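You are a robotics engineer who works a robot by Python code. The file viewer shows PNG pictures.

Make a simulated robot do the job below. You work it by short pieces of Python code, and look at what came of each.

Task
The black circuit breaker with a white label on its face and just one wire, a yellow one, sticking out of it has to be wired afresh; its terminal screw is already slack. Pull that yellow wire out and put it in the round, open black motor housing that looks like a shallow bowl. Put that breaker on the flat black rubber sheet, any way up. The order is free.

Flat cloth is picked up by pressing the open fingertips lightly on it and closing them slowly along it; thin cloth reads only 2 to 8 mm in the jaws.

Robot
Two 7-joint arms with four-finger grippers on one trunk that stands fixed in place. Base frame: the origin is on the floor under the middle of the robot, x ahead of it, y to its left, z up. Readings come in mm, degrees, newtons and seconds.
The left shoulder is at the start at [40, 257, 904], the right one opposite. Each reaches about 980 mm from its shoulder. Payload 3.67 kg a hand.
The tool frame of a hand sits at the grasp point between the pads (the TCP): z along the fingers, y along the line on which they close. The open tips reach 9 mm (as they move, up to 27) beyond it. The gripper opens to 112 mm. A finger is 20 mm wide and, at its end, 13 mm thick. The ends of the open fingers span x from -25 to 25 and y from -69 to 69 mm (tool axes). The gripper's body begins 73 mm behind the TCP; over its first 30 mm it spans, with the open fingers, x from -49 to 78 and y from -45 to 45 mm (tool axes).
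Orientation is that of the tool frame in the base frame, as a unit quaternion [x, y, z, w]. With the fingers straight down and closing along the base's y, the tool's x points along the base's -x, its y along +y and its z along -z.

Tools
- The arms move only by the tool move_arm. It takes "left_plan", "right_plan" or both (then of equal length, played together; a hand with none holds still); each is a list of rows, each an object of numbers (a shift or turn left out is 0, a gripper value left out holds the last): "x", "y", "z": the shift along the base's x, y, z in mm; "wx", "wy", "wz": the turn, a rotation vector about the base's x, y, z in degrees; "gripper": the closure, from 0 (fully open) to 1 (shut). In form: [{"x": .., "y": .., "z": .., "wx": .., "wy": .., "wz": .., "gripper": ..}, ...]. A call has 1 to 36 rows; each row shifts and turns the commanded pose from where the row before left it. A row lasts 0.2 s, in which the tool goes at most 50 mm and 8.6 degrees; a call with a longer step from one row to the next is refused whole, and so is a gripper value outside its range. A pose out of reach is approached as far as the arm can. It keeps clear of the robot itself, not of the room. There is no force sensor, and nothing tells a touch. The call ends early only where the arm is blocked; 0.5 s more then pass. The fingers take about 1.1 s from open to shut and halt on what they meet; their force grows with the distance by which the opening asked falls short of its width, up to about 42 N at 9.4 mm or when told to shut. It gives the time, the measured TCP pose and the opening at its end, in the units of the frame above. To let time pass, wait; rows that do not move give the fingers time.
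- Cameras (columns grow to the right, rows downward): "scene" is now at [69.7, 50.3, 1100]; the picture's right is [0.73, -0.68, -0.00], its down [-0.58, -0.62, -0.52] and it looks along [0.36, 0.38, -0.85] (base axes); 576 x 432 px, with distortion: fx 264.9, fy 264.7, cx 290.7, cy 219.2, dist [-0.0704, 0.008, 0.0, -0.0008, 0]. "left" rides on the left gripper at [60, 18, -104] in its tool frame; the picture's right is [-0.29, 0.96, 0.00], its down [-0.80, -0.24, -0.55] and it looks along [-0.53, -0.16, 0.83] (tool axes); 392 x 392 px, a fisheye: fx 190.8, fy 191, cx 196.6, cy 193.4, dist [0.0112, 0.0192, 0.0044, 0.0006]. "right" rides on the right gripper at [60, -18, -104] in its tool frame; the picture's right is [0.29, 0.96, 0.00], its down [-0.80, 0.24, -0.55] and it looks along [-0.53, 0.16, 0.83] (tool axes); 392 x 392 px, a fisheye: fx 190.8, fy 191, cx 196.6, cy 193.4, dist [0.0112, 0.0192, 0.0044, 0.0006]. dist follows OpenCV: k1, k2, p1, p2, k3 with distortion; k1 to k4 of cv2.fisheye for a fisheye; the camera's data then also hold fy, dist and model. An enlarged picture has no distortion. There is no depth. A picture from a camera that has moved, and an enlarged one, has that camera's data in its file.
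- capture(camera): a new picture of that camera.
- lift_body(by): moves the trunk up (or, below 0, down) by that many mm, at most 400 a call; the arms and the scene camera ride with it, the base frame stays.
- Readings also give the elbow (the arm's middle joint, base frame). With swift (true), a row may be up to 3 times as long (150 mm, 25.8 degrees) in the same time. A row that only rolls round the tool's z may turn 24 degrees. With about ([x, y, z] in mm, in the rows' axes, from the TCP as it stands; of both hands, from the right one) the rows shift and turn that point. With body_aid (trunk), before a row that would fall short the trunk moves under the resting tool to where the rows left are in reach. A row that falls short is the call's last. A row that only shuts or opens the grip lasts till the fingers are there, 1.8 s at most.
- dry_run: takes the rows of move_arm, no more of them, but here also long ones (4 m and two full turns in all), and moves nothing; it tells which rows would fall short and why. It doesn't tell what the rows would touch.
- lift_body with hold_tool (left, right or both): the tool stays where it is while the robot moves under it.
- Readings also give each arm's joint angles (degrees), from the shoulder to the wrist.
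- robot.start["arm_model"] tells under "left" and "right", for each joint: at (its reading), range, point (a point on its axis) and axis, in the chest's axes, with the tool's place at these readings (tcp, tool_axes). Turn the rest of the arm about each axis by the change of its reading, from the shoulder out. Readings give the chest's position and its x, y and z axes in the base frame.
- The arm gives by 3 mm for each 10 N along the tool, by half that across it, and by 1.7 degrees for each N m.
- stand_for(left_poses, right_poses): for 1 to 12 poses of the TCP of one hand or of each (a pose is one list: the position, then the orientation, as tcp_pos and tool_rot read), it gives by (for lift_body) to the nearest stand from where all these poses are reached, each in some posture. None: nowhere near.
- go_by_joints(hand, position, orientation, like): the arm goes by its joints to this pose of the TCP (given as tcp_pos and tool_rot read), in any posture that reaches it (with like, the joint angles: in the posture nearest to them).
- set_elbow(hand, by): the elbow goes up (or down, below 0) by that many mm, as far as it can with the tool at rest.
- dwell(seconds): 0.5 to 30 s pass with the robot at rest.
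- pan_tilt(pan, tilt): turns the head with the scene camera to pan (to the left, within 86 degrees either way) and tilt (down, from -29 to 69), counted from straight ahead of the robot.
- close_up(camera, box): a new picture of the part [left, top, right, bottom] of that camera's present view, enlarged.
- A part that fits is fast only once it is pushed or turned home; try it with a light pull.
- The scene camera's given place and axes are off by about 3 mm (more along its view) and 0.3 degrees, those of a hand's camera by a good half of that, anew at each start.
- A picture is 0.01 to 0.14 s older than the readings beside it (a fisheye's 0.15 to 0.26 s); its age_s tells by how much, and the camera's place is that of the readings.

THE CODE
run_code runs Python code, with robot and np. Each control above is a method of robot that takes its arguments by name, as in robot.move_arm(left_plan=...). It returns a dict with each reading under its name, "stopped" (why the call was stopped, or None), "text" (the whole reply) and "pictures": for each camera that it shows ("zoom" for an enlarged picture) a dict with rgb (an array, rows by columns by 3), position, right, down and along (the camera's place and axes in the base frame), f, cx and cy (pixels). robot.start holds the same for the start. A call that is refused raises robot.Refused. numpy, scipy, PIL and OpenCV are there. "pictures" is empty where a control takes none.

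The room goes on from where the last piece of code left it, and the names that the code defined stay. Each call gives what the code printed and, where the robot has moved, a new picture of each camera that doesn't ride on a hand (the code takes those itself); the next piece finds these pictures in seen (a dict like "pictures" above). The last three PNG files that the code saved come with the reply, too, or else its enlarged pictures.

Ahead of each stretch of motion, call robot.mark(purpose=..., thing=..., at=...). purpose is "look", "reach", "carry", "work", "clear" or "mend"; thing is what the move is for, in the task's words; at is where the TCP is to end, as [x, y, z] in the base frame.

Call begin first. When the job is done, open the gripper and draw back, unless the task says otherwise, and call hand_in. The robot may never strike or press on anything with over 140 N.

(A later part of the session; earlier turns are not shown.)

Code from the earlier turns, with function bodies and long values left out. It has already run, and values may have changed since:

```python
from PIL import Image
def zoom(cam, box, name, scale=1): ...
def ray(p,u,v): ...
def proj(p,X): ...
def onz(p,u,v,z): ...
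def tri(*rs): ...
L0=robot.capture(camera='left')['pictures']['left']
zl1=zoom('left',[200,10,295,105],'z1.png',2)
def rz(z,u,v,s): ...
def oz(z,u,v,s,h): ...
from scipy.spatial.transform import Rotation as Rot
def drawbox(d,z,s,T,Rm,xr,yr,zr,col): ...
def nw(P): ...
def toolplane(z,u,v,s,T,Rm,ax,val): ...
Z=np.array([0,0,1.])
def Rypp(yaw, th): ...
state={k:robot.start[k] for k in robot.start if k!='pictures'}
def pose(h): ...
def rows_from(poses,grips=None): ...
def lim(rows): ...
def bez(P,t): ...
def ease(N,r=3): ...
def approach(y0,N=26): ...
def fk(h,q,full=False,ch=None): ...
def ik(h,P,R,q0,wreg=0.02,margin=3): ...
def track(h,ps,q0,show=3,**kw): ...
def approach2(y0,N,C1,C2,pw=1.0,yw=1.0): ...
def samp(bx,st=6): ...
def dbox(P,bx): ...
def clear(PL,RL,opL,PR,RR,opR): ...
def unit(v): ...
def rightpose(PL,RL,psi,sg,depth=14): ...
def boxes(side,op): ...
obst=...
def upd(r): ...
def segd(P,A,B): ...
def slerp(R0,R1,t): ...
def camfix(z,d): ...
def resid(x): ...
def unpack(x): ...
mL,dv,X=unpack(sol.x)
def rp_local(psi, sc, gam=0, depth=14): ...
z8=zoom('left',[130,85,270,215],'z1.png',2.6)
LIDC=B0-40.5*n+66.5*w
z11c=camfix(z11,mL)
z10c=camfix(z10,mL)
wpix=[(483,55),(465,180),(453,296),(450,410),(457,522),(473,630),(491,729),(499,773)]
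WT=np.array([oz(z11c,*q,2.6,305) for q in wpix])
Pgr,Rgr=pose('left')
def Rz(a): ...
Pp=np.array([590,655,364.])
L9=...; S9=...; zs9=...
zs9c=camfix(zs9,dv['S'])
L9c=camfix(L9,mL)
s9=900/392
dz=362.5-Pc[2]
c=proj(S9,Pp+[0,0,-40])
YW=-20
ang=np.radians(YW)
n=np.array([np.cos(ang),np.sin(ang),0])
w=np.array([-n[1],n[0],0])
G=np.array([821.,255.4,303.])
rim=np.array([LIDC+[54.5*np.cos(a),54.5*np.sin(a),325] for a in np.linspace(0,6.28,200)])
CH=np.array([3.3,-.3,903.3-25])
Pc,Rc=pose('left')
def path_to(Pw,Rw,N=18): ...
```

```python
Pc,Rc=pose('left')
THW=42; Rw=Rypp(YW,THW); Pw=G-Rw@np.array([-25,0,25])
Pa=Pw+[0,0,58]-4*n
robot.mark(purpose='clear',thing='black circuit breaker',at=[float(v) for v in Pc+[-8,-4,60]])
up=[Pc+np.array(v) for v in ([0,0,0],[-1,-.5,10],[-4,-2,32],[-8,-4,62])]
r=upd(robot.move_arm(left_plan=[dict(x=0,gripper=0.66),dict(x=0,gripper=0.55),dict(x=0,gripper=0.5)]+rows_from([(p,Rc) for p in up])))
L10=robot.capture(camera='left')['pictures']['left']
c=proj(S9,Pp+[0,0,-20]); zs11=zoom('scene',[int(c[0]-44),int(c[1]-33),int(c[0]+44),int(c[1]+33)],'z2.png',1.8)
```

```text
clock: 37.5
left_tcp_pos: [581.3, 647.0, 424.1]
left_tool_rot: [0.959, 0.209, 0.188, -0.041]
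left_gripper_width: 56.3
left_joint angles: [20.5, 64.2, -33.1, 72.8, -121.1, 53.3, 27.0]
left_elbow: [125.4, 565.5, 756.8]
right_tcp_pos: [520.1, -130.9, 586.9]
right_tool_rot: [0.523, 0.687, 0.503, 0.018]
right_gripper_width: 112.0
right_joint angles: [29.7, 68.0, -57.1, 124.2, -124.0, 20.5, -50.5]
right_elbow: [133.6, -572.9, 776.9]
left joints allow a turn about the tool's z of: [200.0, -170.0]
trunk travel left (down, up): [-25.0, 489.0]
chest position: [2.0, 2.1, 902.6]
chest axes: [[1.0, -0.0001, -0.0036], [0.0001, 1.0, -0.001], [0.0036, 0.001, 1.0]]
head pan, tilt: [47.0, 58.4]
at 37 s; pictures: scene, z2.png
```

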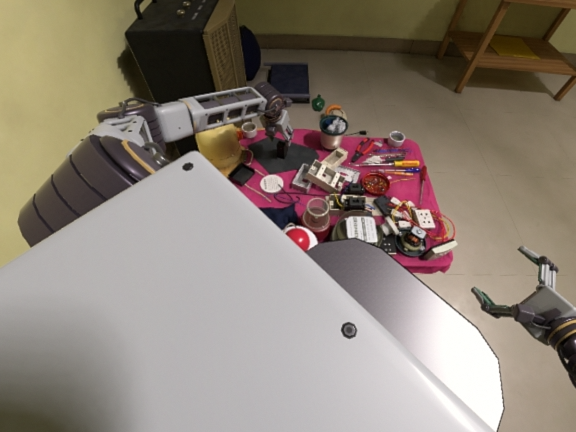

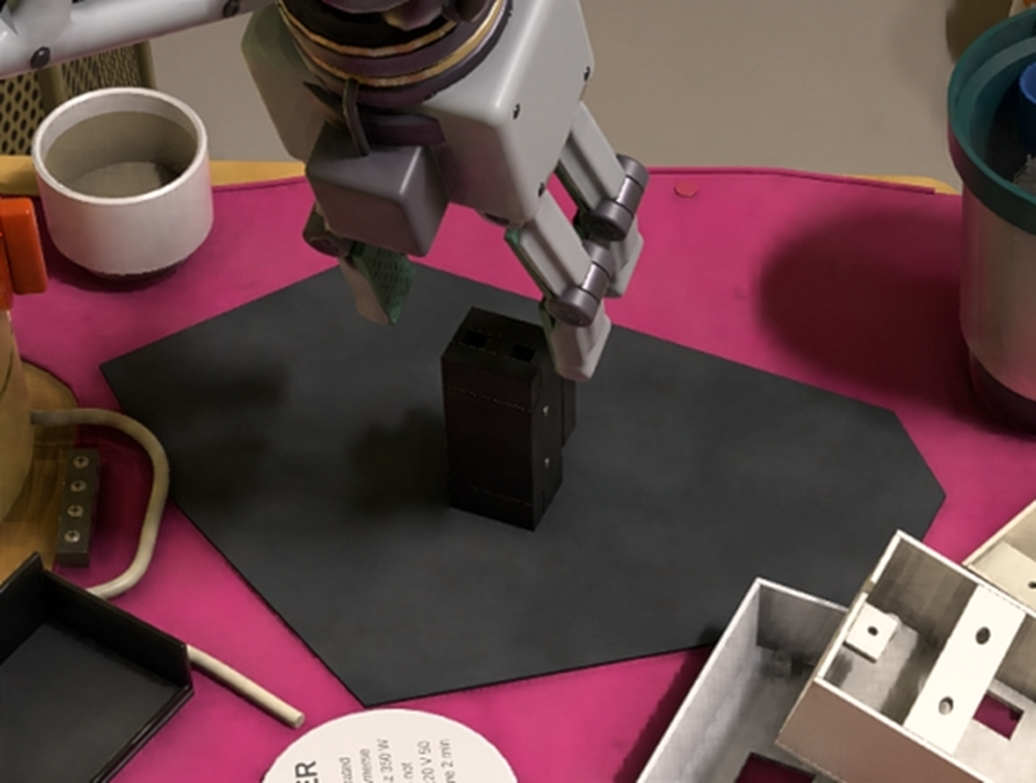

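```python
CH=np.array(state['chest position']); CA=np.array(state['chest axes']).T
Pc,Rc=pose('left')
N=17; tt=ease(N,2)
ps=[(bez([Pc,Pc+[20,-20,70],np.array([700,430,500.]),Pa+[-35,25,85],Pa],t),slerp(Rc,Rw,t)) for t in tt]
print(lim(rows_from(ps)))
o=track('left',ps,state['left_joint angles'],show=4)
print('blue',min(dbox((obst['blue']-P)@R,boxes('left',33)).min() for P,R in ps), min(segd(obst['blue'][0],*[fk('left',q,True)[2][i] for i in (3,5)]) for q,_ in o))
print('boxes',min(dbox((np.array([[613,499,388.],[660,470,385],[760,520,425]])-P)@R,boxes('left',56)).min() for P,R in ps))
gL=[0.5 if i<4 else min(0.86,0.5+0.045*(i-3)) for i in range(N)]
t=robot.dry_run(left_plan=rows_from(ps+[(Pw+[0,0,23],Rw)]))['text']; print(t)
if 'every row' in t:
    robot.mark(purpose='reach',thing='yellow wire',at=[float(v) for v in Pw])
    r=upd(robot.move_arm(left_plan=rows_from(ps,gL)))
    La=robot.capture(camera='left')['pictures']['left']; zla=zoom('left',[130,65,270,205],'z1.png',2.6)
    print(Pa)
```

```text
(np.float64(40.22731012868923), np.float64(3.1551463023788417))
0 [581.3 647.  424.1] [  21.    63.6  -33.3   72.1 -121.3   53.5   26.7] 0.0 elb [126.5 565.3 752.1]
4 [615.1 592.3 466.9] [  22.6   64.3  -32.9   79.4 -121.3   53.5   23.4] 0.0 elb [129.4 567.3 758. ]
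8 [686.6 462.4 483.2] [  31.1   53.1  -37.3   81.  -129.6   54.8   21.1] 0.0 elb [178.6 527.6 722.4]
12 [762.  331.7 462.4] [  39.9   36.9  -43.6   69.4 -135.1   49.1   12.9] 0.0 elb [246.1 451.6 692.2]
16 [815.1 259.2 404.9] [  46.4   21.7  -46.3   44.4 -126.2   35.2  -11.1] 0.0 elb [297.5 366.2 687.8]
17 [819.  256.1 396.3] [  47.1   19.8  -45.9   40.3 -123.4   33.5  -16.3] 0.0 elb [302.9 355.2 689.1]
blue 94.93637246111456 131.13167866613358
boxes 59.55544388685917
every row is in reach
clock: 42.0
left_tcp_pos: [821.0, 258.4, 395.8]
left_tool_rot: [0.921, -0.16, 0.35, 0.061]
left_gripper_width: 15.3
left_joint angles: [47.2, 20.7, -46.8, 41.6, -123.5, 33.7, -14.8]
left_elbow: [301.8, 359.9, 690.1]
right_tcp_pos: [520.5, -131.1, 586.7]
right_tool_rot: [0.523, 0.687, 0.505, 0.017]
right_gripper_width: 112.0
right_joint angles: [29.6, 68.1, -57.0, 124.3, -124.2, 20.5, -50.3]
right_elbow: [132.9, -572.6, 774.6]
left joints allow a turn about the tool's z of: [160.0, -210.0]
trunk travel left (down, up): [-25.0, 489.0]
chest position: [4.9, -0.4, 902.6]
chest axes: [[1.0, 0.0, -0.0046], [0.0, 1.0, 0.0005], [0.0046, -0.0005, 1.0]]
head pan, tilt: [47.0, 58.4]
[819.  256.1 396.3]
at 42 s; pictures: scene, z1.png
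```

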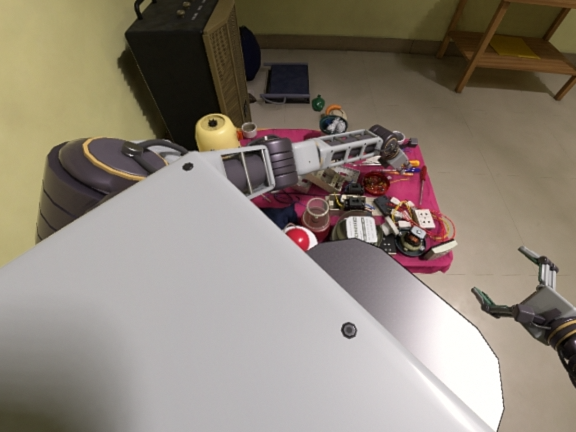

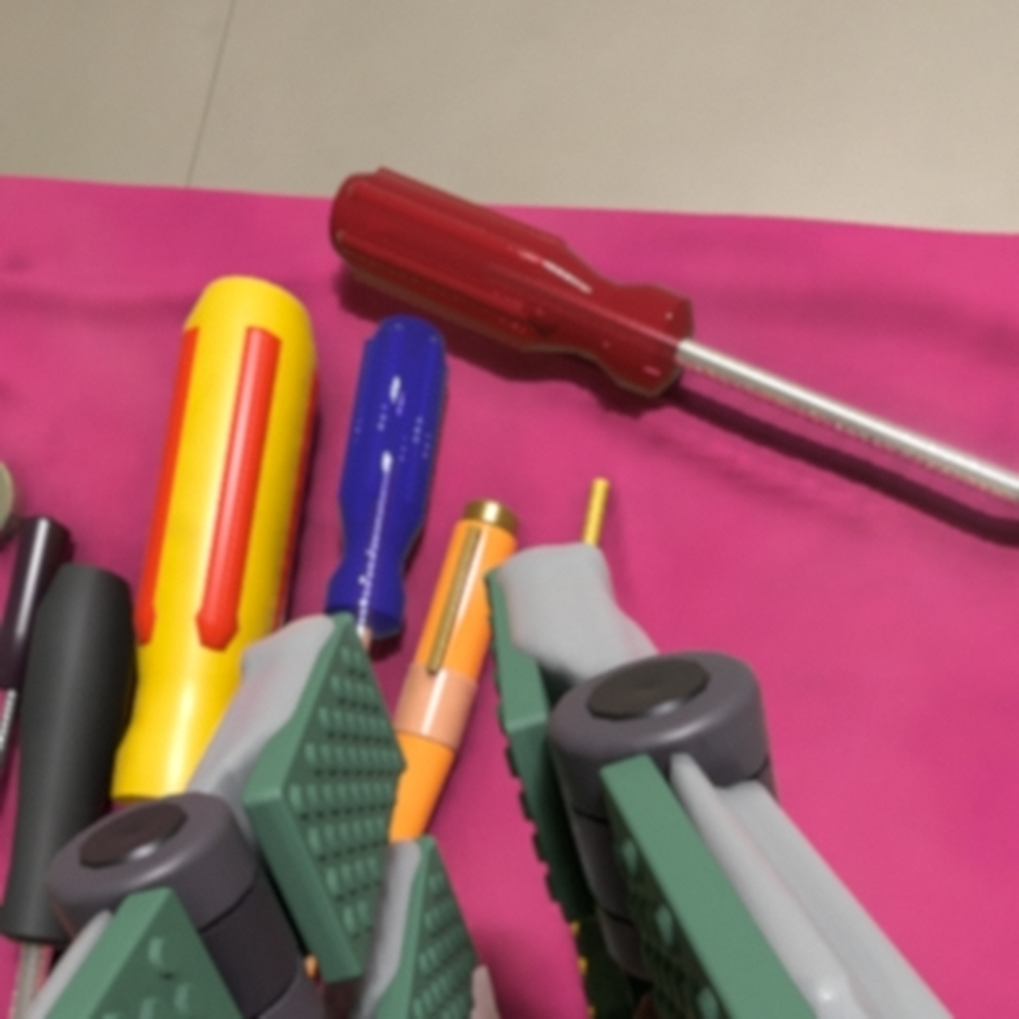

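```python
zlac=camfix(zla,mL); print('tip',tri(rz(zlac,601,481,2.6),rz(z11c,483,55,2.6),rz(z10c,230,189,2.6)), oz(zlac,601,481,2.6,304.5))
robot.mark(purpose='reach',thing='yellow wire',at=[float(v) for v in Pw])
r=upd(robot.lift_body(by=-25))
Lb=robot.capture(camera='left')['pictures']['left']; zlb=zoom('left',[130,90,280,240],'z1.png',2.6)
Rb=robot.capture(camera='right')['pictures']['right']; c=proj(Rb,G+[10,0,20]); zrb=zoom('right',[int(c[0]-22),int(c[1]-22),int(c[0]+22),int(c[1]+22)],'z2.png',2.6)
```

```text
tip (array([899.2, 201.5, 303.3]), [0.42966862761862673, 0.8091918255972549, 0.41461137024466826]) [898.5 201.4 304.5]
clock: 43.0
left_tcp_pos: [822.3, 258.3, 372.3]
left_tool_rot: [0.921, -0.16, 0.35, 0.06]
left_gripper_width: 15.3
left_joint angles: [46.9, 20.2, -45.8, 40.9, -123.8, 33.7, -15.9]
left_elbow: [302.2, 355.3, 666.7]
right_tcp_pos: [520.4, -131.0, 564.7]
right_tool_rot: [0.523, 0.687, 0.505, 0.017]
right_gripper_width: 112.0
right_joint angles: [29.7, 67.9, -57.3, 124.0, -124.5, 20.2, -50.3]
right_elbow: [133.7, -571.3, 755.7]
trunk travel left (down, up): [0.0, 514.0]
chest position: [4.4, -1.1, 881.3]
chest axes: [[1.0, 0.0, -0.0044], [0.0, 1.0, 0.0004], [0.0044, -0.0004, 1.0]]
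head pan, tilt: [47.0, 58.4]
at 43 s; pictures: scene, z1.png, z2.png
```

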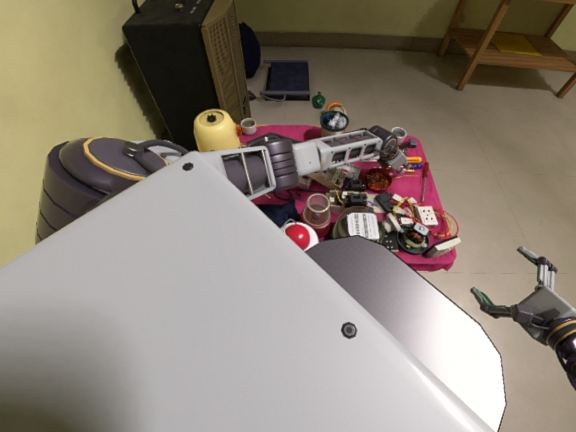

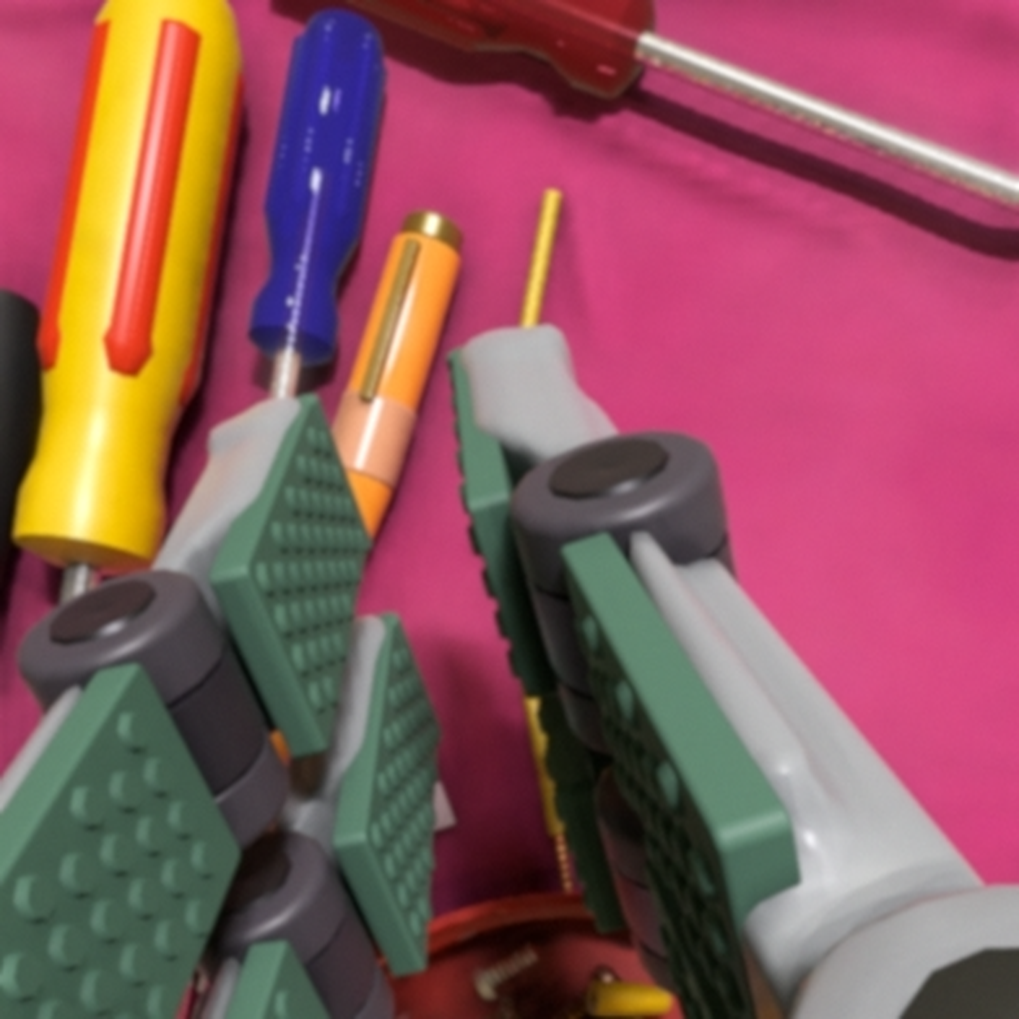

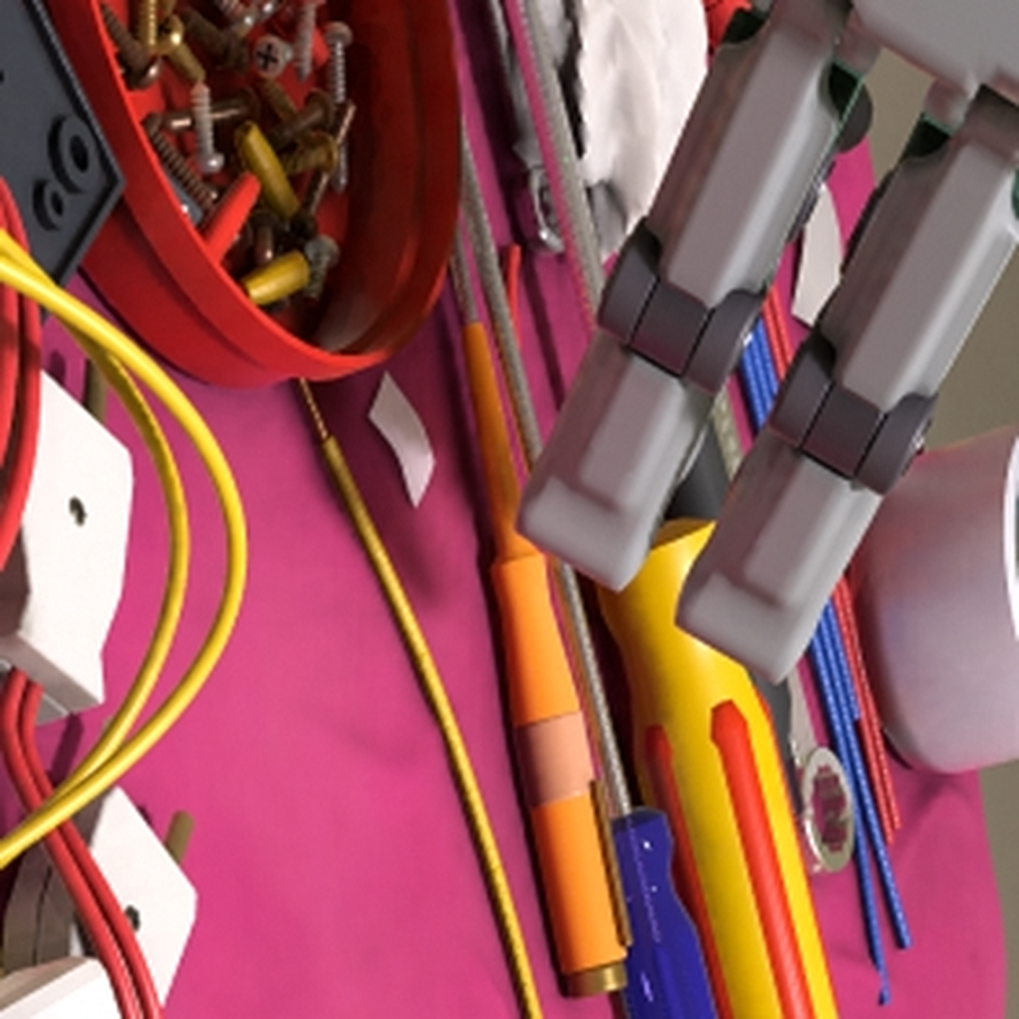

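```python
zlbc=camfix(zlb,mL); zrbc=camfix(zrb,dv['R0'])
print('ins end',tri(rz(zlbc,558,836,2.6),rz(zrbc,329,440,2.6),rz(z11c,491,729,2.6)))
print('tip',tri(rz(zlbc,554,191,2.6),rz(z11c,483,55,2.6),rz(z10c,230,189,2.6)))
print('wire',[nw(oz(zlbc,*q,2.6,303.7)) for q in [(537,705),(548,775),(558,836),(569,890),(554,191)]])
print('wire z11',[nw(oz(z11c,*q,2.6,303.7)) for q in wpix[3:]])
print('rim',[nw(oz(zlbc,*q,2.6,325)) for q in [(440,912),(500,897),(560,893)]])
Pc,Rc=pose('left')
print('corner now',nw(Pc+Rc@[-25,0,25.5]),'y axis',np.round(Rc[:,1]*1000))
for zz in (zlb,zlbc): print([toolplane(zz,*q,2.6,Pc,Rc,0,x) for q,x in [((312,396),25),((371,543),5),((394,616),-5),((440,740),-25),((450,356),25)]])
```

```text
ins end (array([803.7, 263.8, 299.8]), [0.39058501867492035, 0.5836539714349032, 0.2036551075178682])
tip (array([900.2, 201.8, 302.2]), [0.1476194010490783, 0.5208924917442912, 0.42238025155384384])
wire [array([  2.6,   0.2, 303.7]), array([ -9.4,   1.1, 303.7]), array([-19.6,   1.8, 303.7]), array([-28.6,   2. , 303.7]), array([ 91.8, -23.4, 303.7])]
wire z11 [array([ 37.6,  -4.1, 303.7]), array([ 18.4,  -1. , 303.7]), array([ -1.1,   0.4, 303.7]), array([-19.8,   1. , 303.7]), array([-28.2,   1.3, 303.7])]
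rim [array([-27.5,  19.5, 325. ]), array([-27.2,  10.2, 325. ]), array([-28.4,   1.4, 325. ])]
corner now [ -1.5   3.2 336.6] y axis [-337. -942.   -1.]
[array([25. , -7.4, 23.1]), array([ 5. , -7.1, 24.4]), array([-5. , -7.3, 22.9]), array([-25. ,  -7.1,  22.2]), array([25. ,  9.3, 22.3])]
[array([25. , -8.1, 20.6]), array([ 5. , -8. , 22.8]), array([-5. , -8.3, 21.6]), array([-25. ,  -8.2,  21.2]), array([25. ,  8.2, 19.7])]
at 43 s; pictures: none, as the robot has not moved
```

```python
cor=Pc+Rc@[-25,0,24]
d=(2.5-nw(cor)[0])*n+(0.3-nw(cor)[1])*w+(337.5-Pc[2])*Z
print(d)
dv_=lambda v,**k: dict(x=float(v[0]),y=float(v[1]),z=float(v[2]),**k)
rows=[dv_(d*[.5,.5,.25]),dv_(d*[.5,.5,.35]),dv_(d*[0,0,.25]),dv_(d*[0,0,.15])]
t=robot.dry_run(left_plan=rows+[dict(z=-6)])['text']; print(t)
if 'every row' in t:
    robot.mark(purpose='reach',thing='yellow wire',at=[float(v) for v in Pc+d])
    r=upd(robot.move_arm(left_plan=rows))
    print(nw(pose('left')[0]+pose('left')[1]@[-25,0,24]))
    zlc=zoom('left',[180,160,250,230],'z1.png',2.6)
    zrc=zoom('right',[int(c[0]-20),int(c[1]-15),int(c[0]+8),int(c[1]+13)],'z2.png',2.6)
```

```text
[  3.7  -4.5 -34.8]
every row is in reach
clock: 44.9
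left_tcp_pos: [823.1, 253.4, 337.6]
left_tool_rot: [0.921, -0.16, 0.35, 0.06]
left_gripper_width: 15.3
left_joint angles: [49.4, 13.8, -43.9, 27.3, -117.7, 29.1, -27.3]
left_elbow: [320.0, 319.0, 673.6]
right_tcp_pos: [520.5, -131.1, 564.4]
right_tool_rot: [0.523, 0.687, 0.505, 0.017]
right_gripper_width: 112.0
right_joint angles: [29.8, 68.0, -57.3, 124.2, -124.4, 20.3, -50.2]
right_elbow: [135.1, -572.1, 751.8]
left joints allow a turn about the tool's z of: [140.0, -210.0]
trunk travel left (down, up): [0.0, 514.0]
chest position: [3.2, 0.4, 880.3]
chest axes: [[1.0, 0.0, -0.0045], [0.0, 1.0, 0.0004], [0.0045, -0.0004, 1.0]]
head pan, tilt: [47.0, 58.4]
[ -0.1  -1.1 303.1]
at 45 s; pictures: scene, z1.png, z2.png
```

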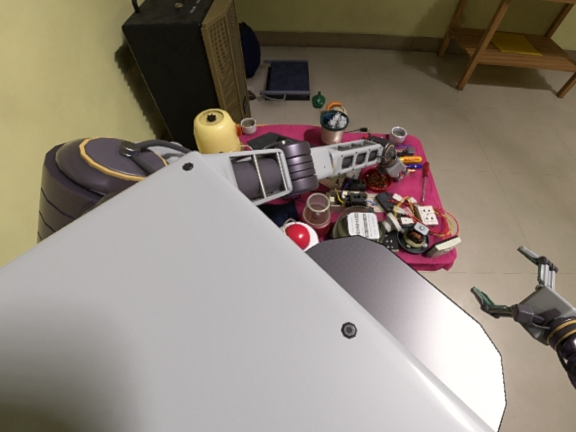

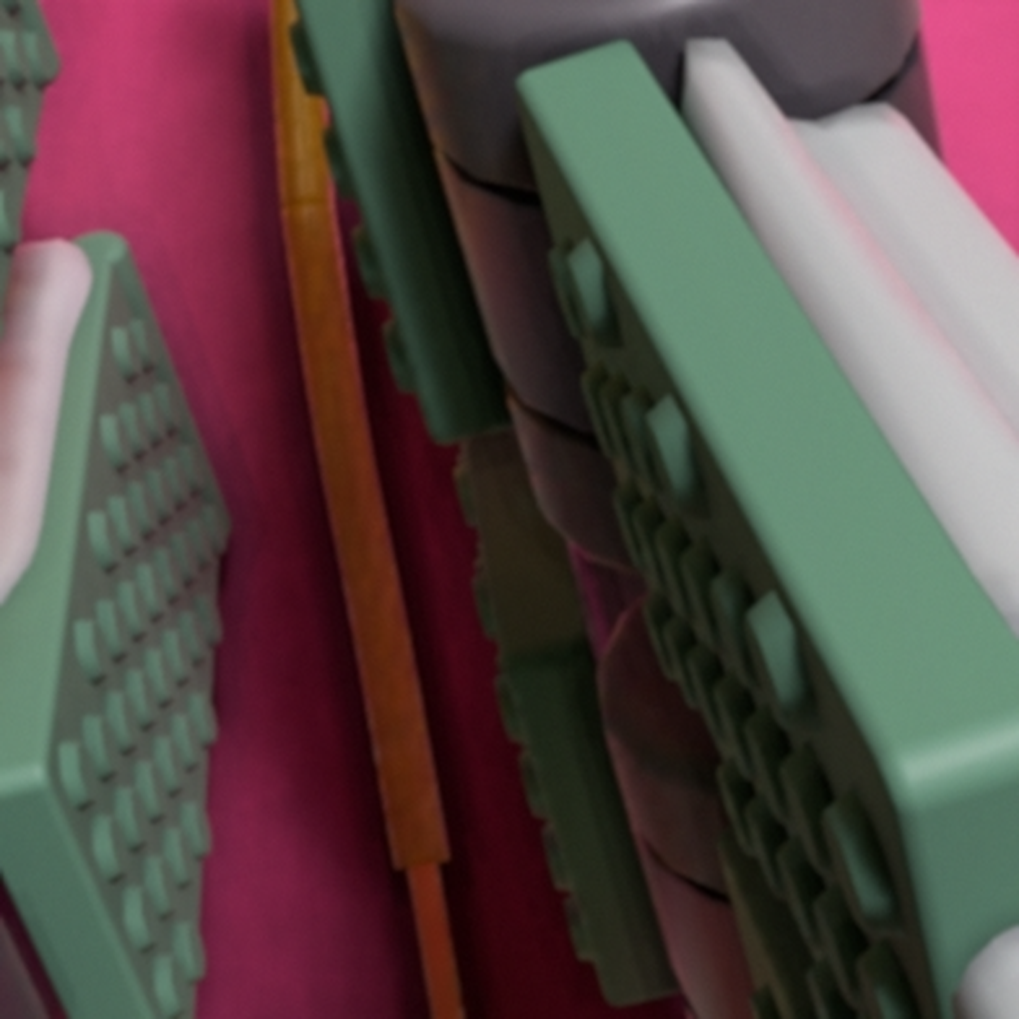

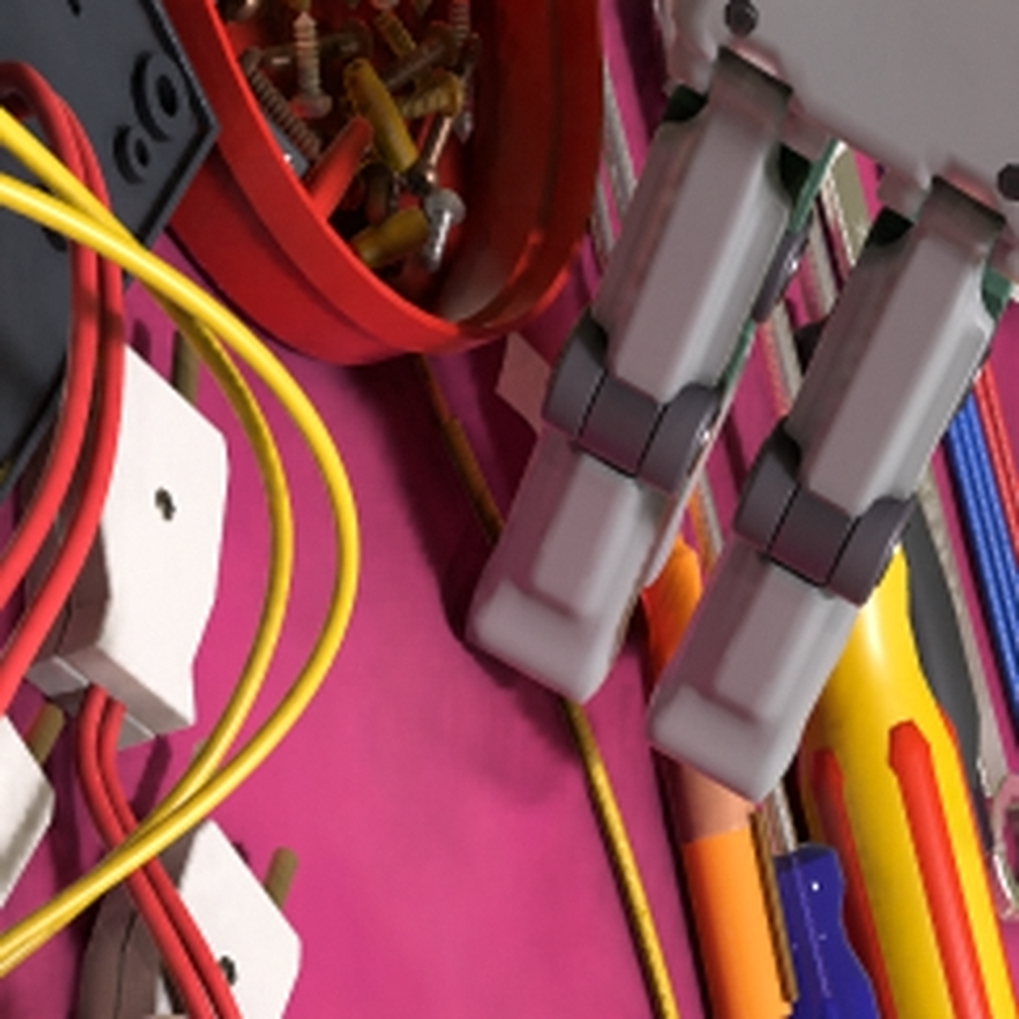

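```python
d=1.5*n+1.0*w-3.5*Z
r=upd(robot.move_arm(left_plan=[dv_(d*.6),dv_(d*.4)]))
print(nw(pose('left')[0]+pose('left')[1]@[-25,0,24]), np.degrees(np.arccos(-pose('left')[1][2,2])))
zld=zoom('left',[180,160,250,230],'z1.png',2.6)
zrd=zoom('right',[int(c[0]-20),int(c[1]-15),int(c[0]+8),int(c[1]+13)],'z2.png',2.6)
```

```text
clock: 45.5
left_tcp_pos: [825.6, 255.1, 335.9]
left_tool_rot: [0.921, -0.16, 0.35, 0.061]
left_gripper_width: 15.3
left_joint angles: [50.9, 12.0, -42.8, 22.8, -115.3, 28.5, -31.6]
left_elbow: [324.4, 308.4, 682.9]
right_tcp_pos: [520.0, -131.2, 564.8]
right_tool_rot: [0.523, 0.687, 0.505, 0.017]
right_gripper_width: 112.0
right_joint angles: [29.8, 68.0, -57.3, 124.1, -124.4, 20.3, -50.2]
right_elbow: [135.1, -572.1, 751.8]
left joints allow a turn about the tool's z of: [140.0, -210.0]
trunk travel left (down, up): [0.0, 514.0]
chest position: [3.1, -1.4, 879.7]
chest axes: [[1.0, 0.0002, -0.0033], [-0.0002, 1.0, 0.0008], [0.0033, -0.0008, 1.0]]
head pan, tilt: [47.0, 58.4]
[  1.7   1.3 301.4] 41.61936513614143
at 45 s; pictures: scene, z1.png, z2.png
```

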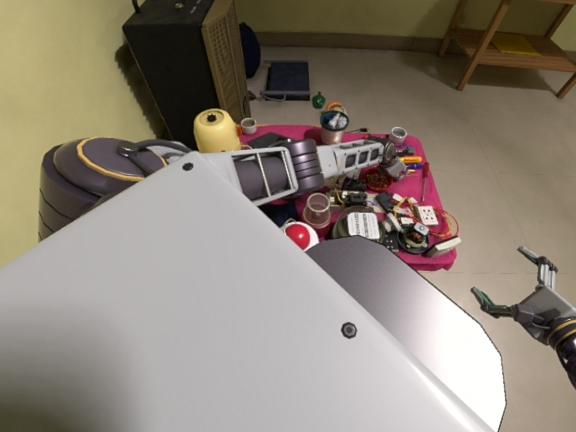

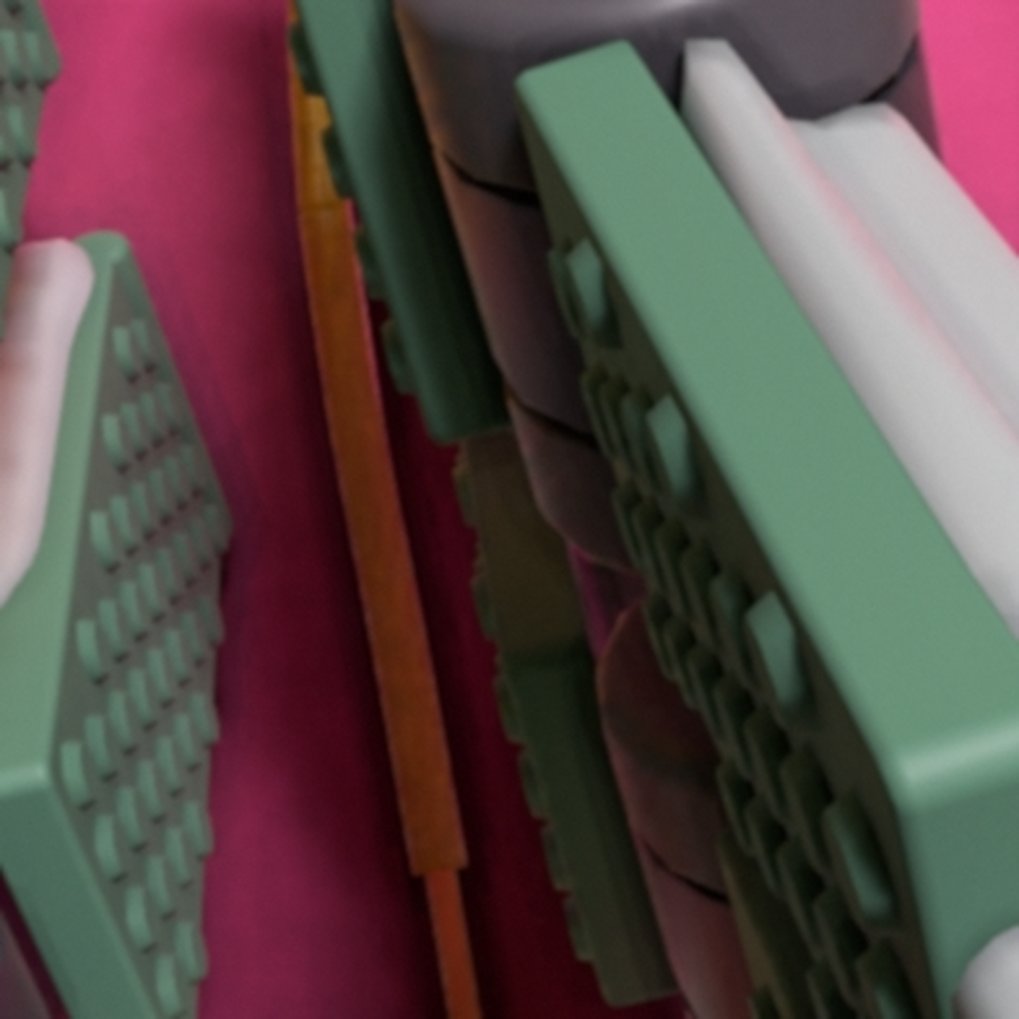

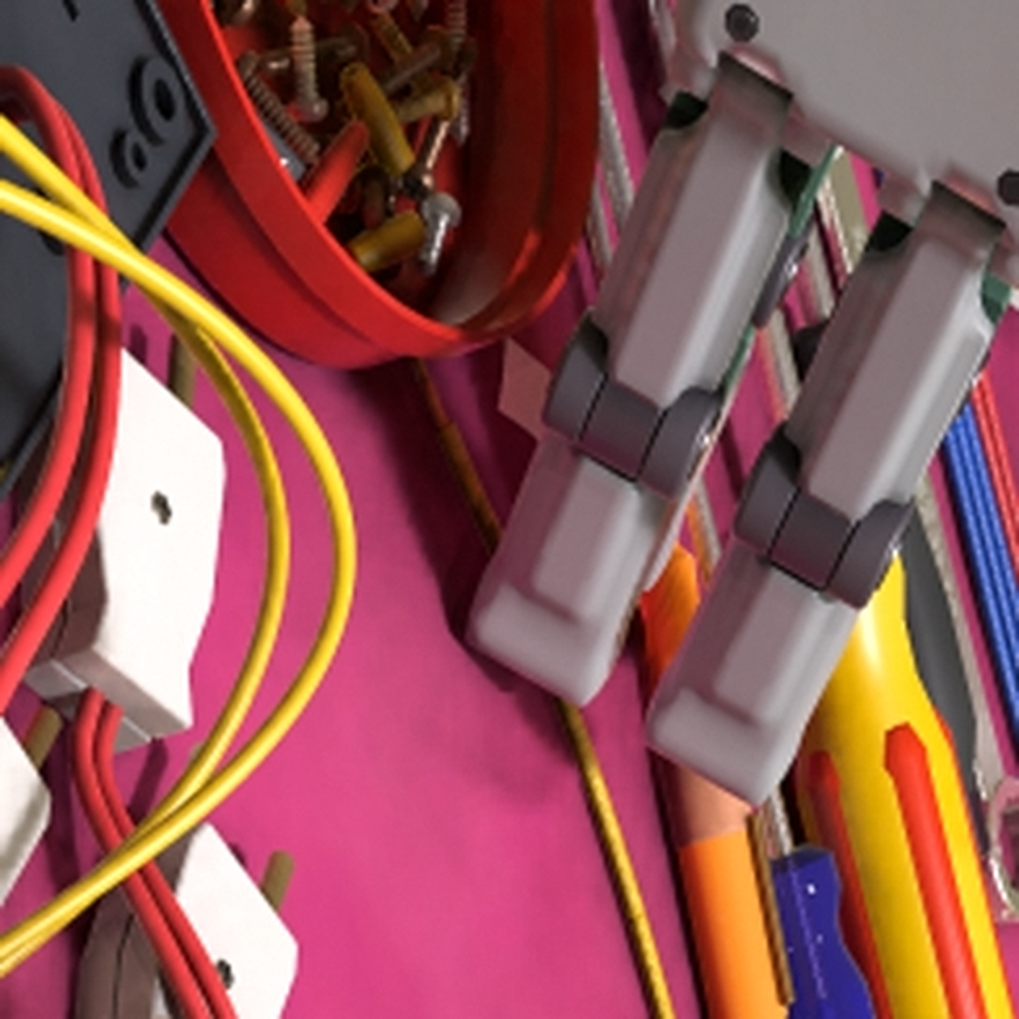

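```python
r=upd(robot.move_arm(left_plan=[dict(x=0,gripper=0.9),dict(x=0,gripper=0.935),dict(x=0,gripper=1.0),dict(x=0),dict(x=0)]))
zle=zoom('left',[140,100,270,230],'z1.png',2.6)
zre=zoom('right',[int(c[0]-22),int(c[1]-18),int(c[0]+18),int(c[1]+22)],'z2.png',2.6)
```

```text
clock: 47.3
left_tcp_pos: [826.0, 253.0, 336.5]
left_tool_rot: [0.919, -0.163, 0.352, 0.063]
left_gripper_width: 3.3
left_joint angles: [50.9, 11.8, -42.5, 22.4, -114.8, 28.2, -32.6]
left_elbow: [324.2, 304.7, 677.0]
right_tcp_pos: [520.3, -131.2, 564.5]
right_tool_rot: [0.523, 0.687, 0.505, 0.017]
right_gripper_width: 112.0
right_joint angles: [29.8, 68.0, -57.3, 124.1, -124.3, 20.4, -50.3]
right_elbow: [135.1, -572.1, 751.8]
left joints allow a turn about the tool's z of: [140.0, -210.0]
trunk travel left (down, up): [0.0, 514.0]
chest position: [3.5, -1.4, 879.6]
chest axes: [[1.0, 0.0, -0.0037], [0.0, 1.0, 0.0008], [0.0037, -0.0008, 1.0]]
head pan, tilt: [47.0, 58.4]
at 47 s; pictures: scene, z1.png, z2.png
```

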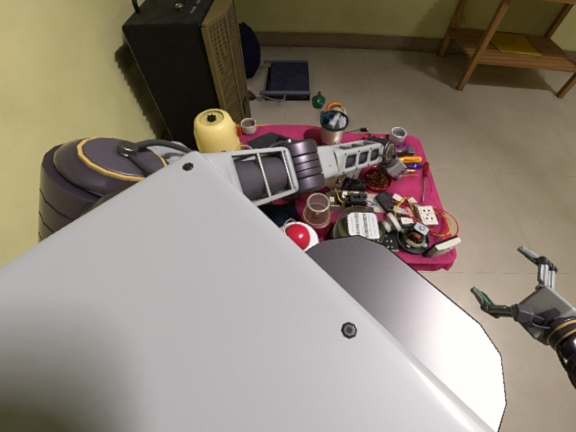

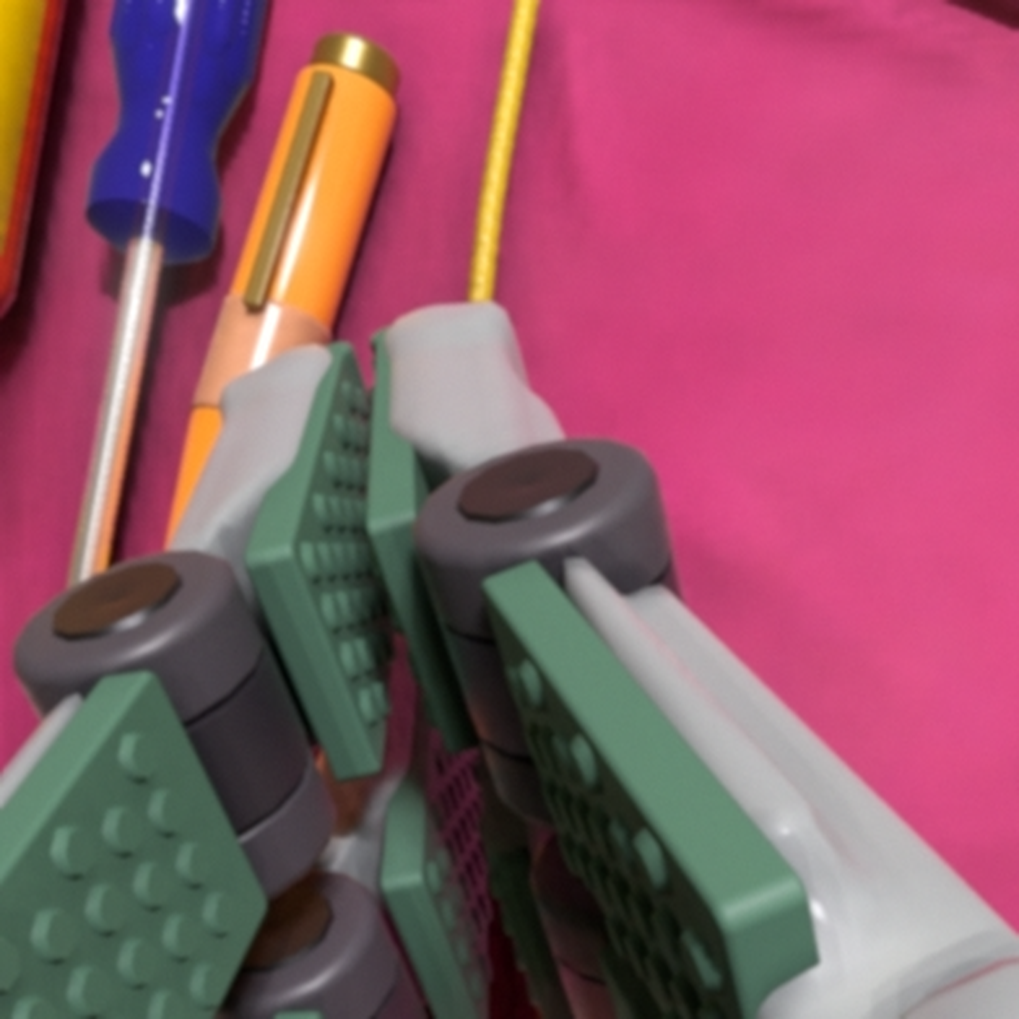

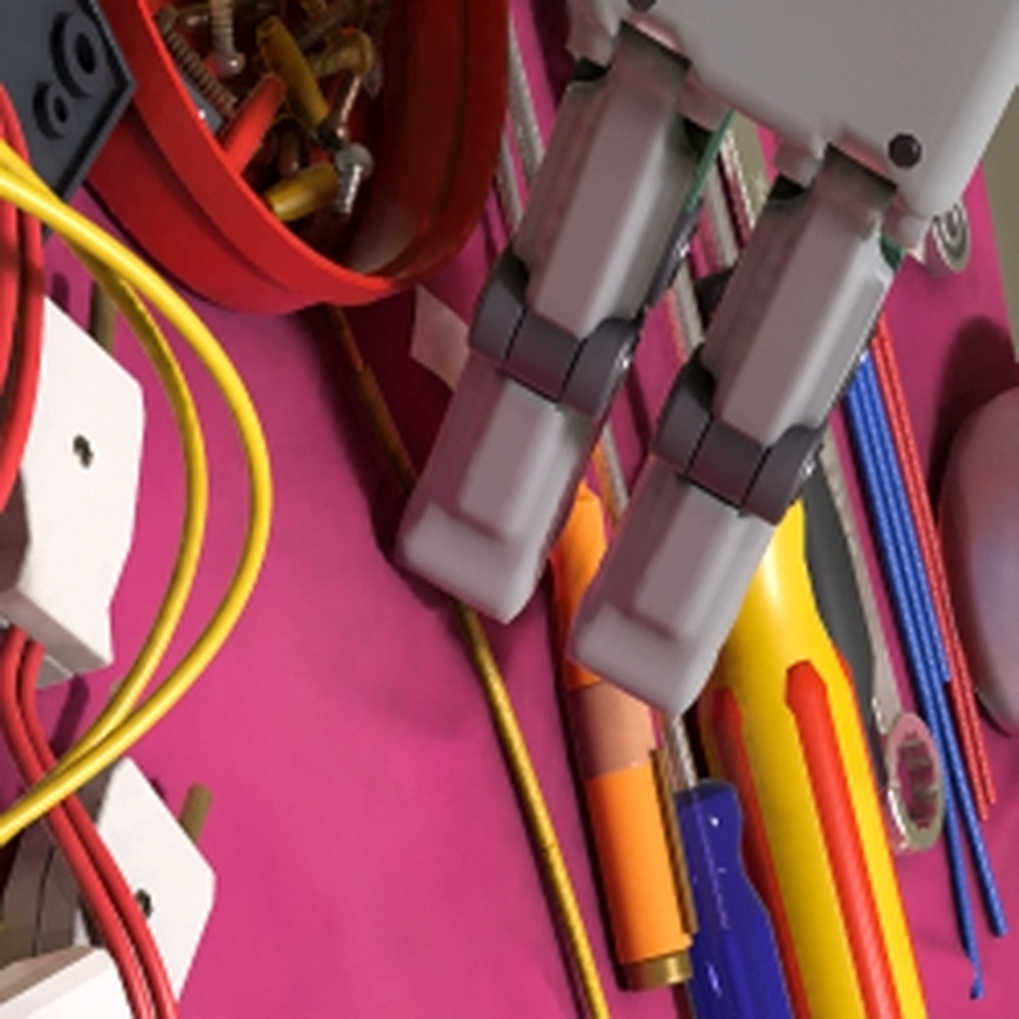

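```python
rows=[dv_(4*Z),dv_(1.5*n-4*w+4*Z),dv_(2*n-5*w+5*Z),dv_(1.5*n-4*w+7*Z),dv_(10*Z-1*w),dv_(12*Z),dv_(8*Z)]
t=robot.dry_run(left_plan=rows)['text']; print(t)
if 'every row' in t:
    robot.mark(purpose='carry',thing='yellow wire to the black motor housing',at=[253.,613.,375.])
    r=upd(robot.move_arm(left_plan=rows))
    zlf=zoom('left',[120,60,290,230],'z1.png',2.6)
    zrf=zoom('right',[int(c[0]-25),int(c[1]-22),int(c[0]+30),int(c[1]+33)],'z2.png',2.6)
```

```text
every row is in reach
clock: 49.8
left_tcp_pos: [827.1, 238.7, 382.5]
left_tool_rot: [0.919, -0.16, 0.354, 0.061]
left_gripper_width: 3.3
left_joint angles: [48.1, 19.3, -47.0, 41.6, -125.7, 34.2, -12.6]
left_elbow: [306.0, 348.0, 672.8]
right_tcp_pos: [520.5, -131.1, 564.4]
right_tool_rot: [0.523, 0.687, 0.505, 0.017]
right_gripper_width: 112.0
right_joint angles: [29.8, 68.0, -57.3, 124.2, -124.4, 20.3, -50.2]
right_elbow: [135.1, -572.1, 751.8]
left joints allow a turn about the tool's z of: [160.0, -210.0]
trunk travel left (down, up): [0.0, 514.0]
chest position: [3.5, -0.4, 880.0]
chest axes: [[1.0, 0.0, -0.0045], [0.0, 1.0, 0.0005], [0.0045, -0.0005, 1.0]]
head pan, tilt: [47.0, 58.4]
at 50 s; pictures: scene, z1.png, z2.png
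```

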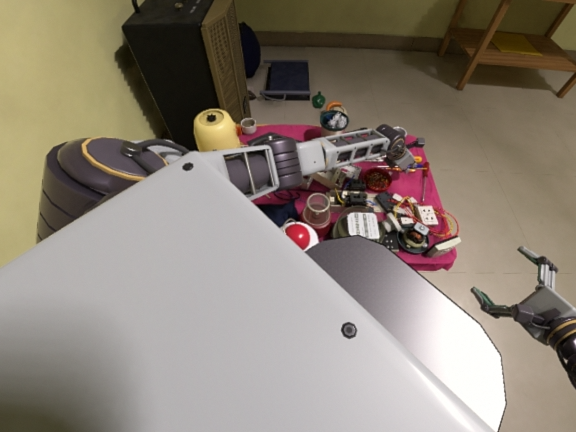

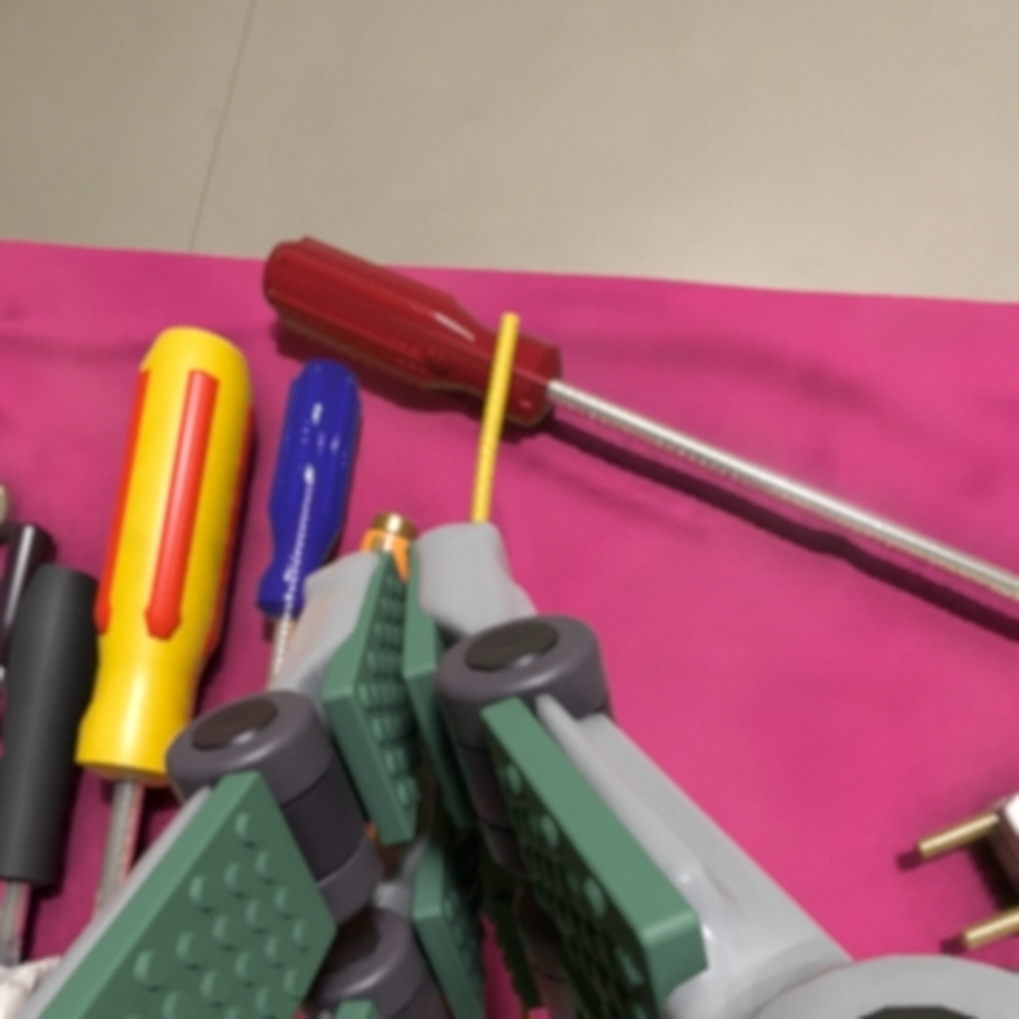

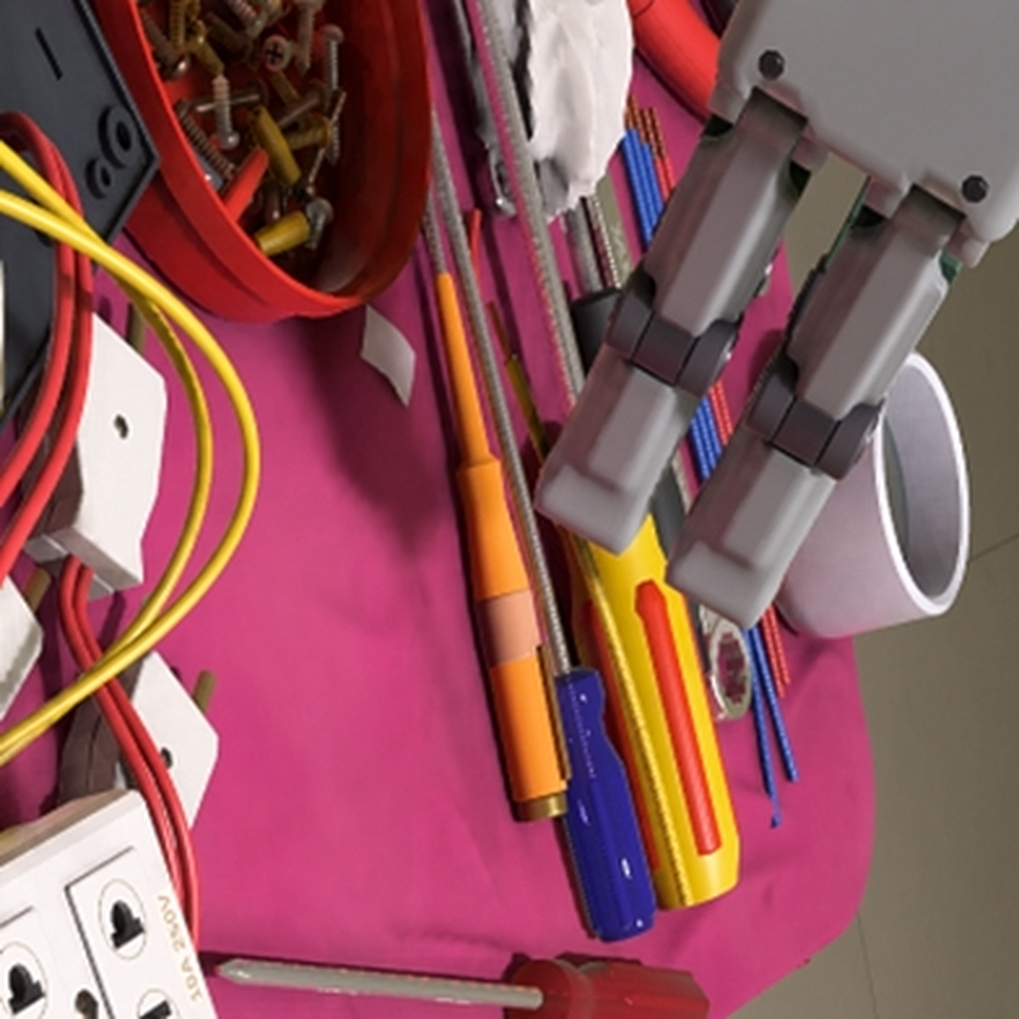

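```python
Pc,Rc=pose('left'); Pq,Rq=Pc,Rc
zlfc=camfix(zlf,mL); zrfc=camfix(zrf,dv['R0'])
tipw,e=tri(rz(zlfc,511,316,2.6),rz(zrfc,689,903,2.6)); print('tip',tipw,e,(tipw-Pc)@Rc)
cor=Pc+Rc@[-24,0,23.5]
def onplane(z,u,v,s,P,nn):
    o,d=rz(z,u,v,s); return o+d*((P-o)@nn)/(d@nn)
for q in [(490,303),(513,360)]:
    p=onplane(zrfc,*q,2.6,cor,Rc[:,1]); print('bare end',p,(p-Pc)@Rc)
print('corner',cor)
Image.fromarray(L0['rgb'][0:130,220:392]).resize((1032,780),Image.LANCZOS).save('z1.png')
zw=zoom('scene',[0,0,260,195],'z2.png',1.8)
rr=np.array([0.7313,-0.6821,0])
print('table edge',[(p,round(p@rr)) for p in [oz(zl1,*q,2,301) for q in [(398,0),(784,385)]]])
```

```text
tip [900.9 187.5 350.5] [0.9913806755613985, 0.9913806755614814] [42.9 23.3 81.9]
bare end [792.4 251.2 349.5] [-49.5   0.   -0.3]
bare end [803.1 247.3 349.3] [-41.2  -0.    7.5]
corner [825.2 239.4 349. ]
table edge [(array([128.9, 673.3, 301. ]), -365), (array([280.7, 828. , 301. ]), -360)]
at 50 s; pictures: z1.png, z2.png
```

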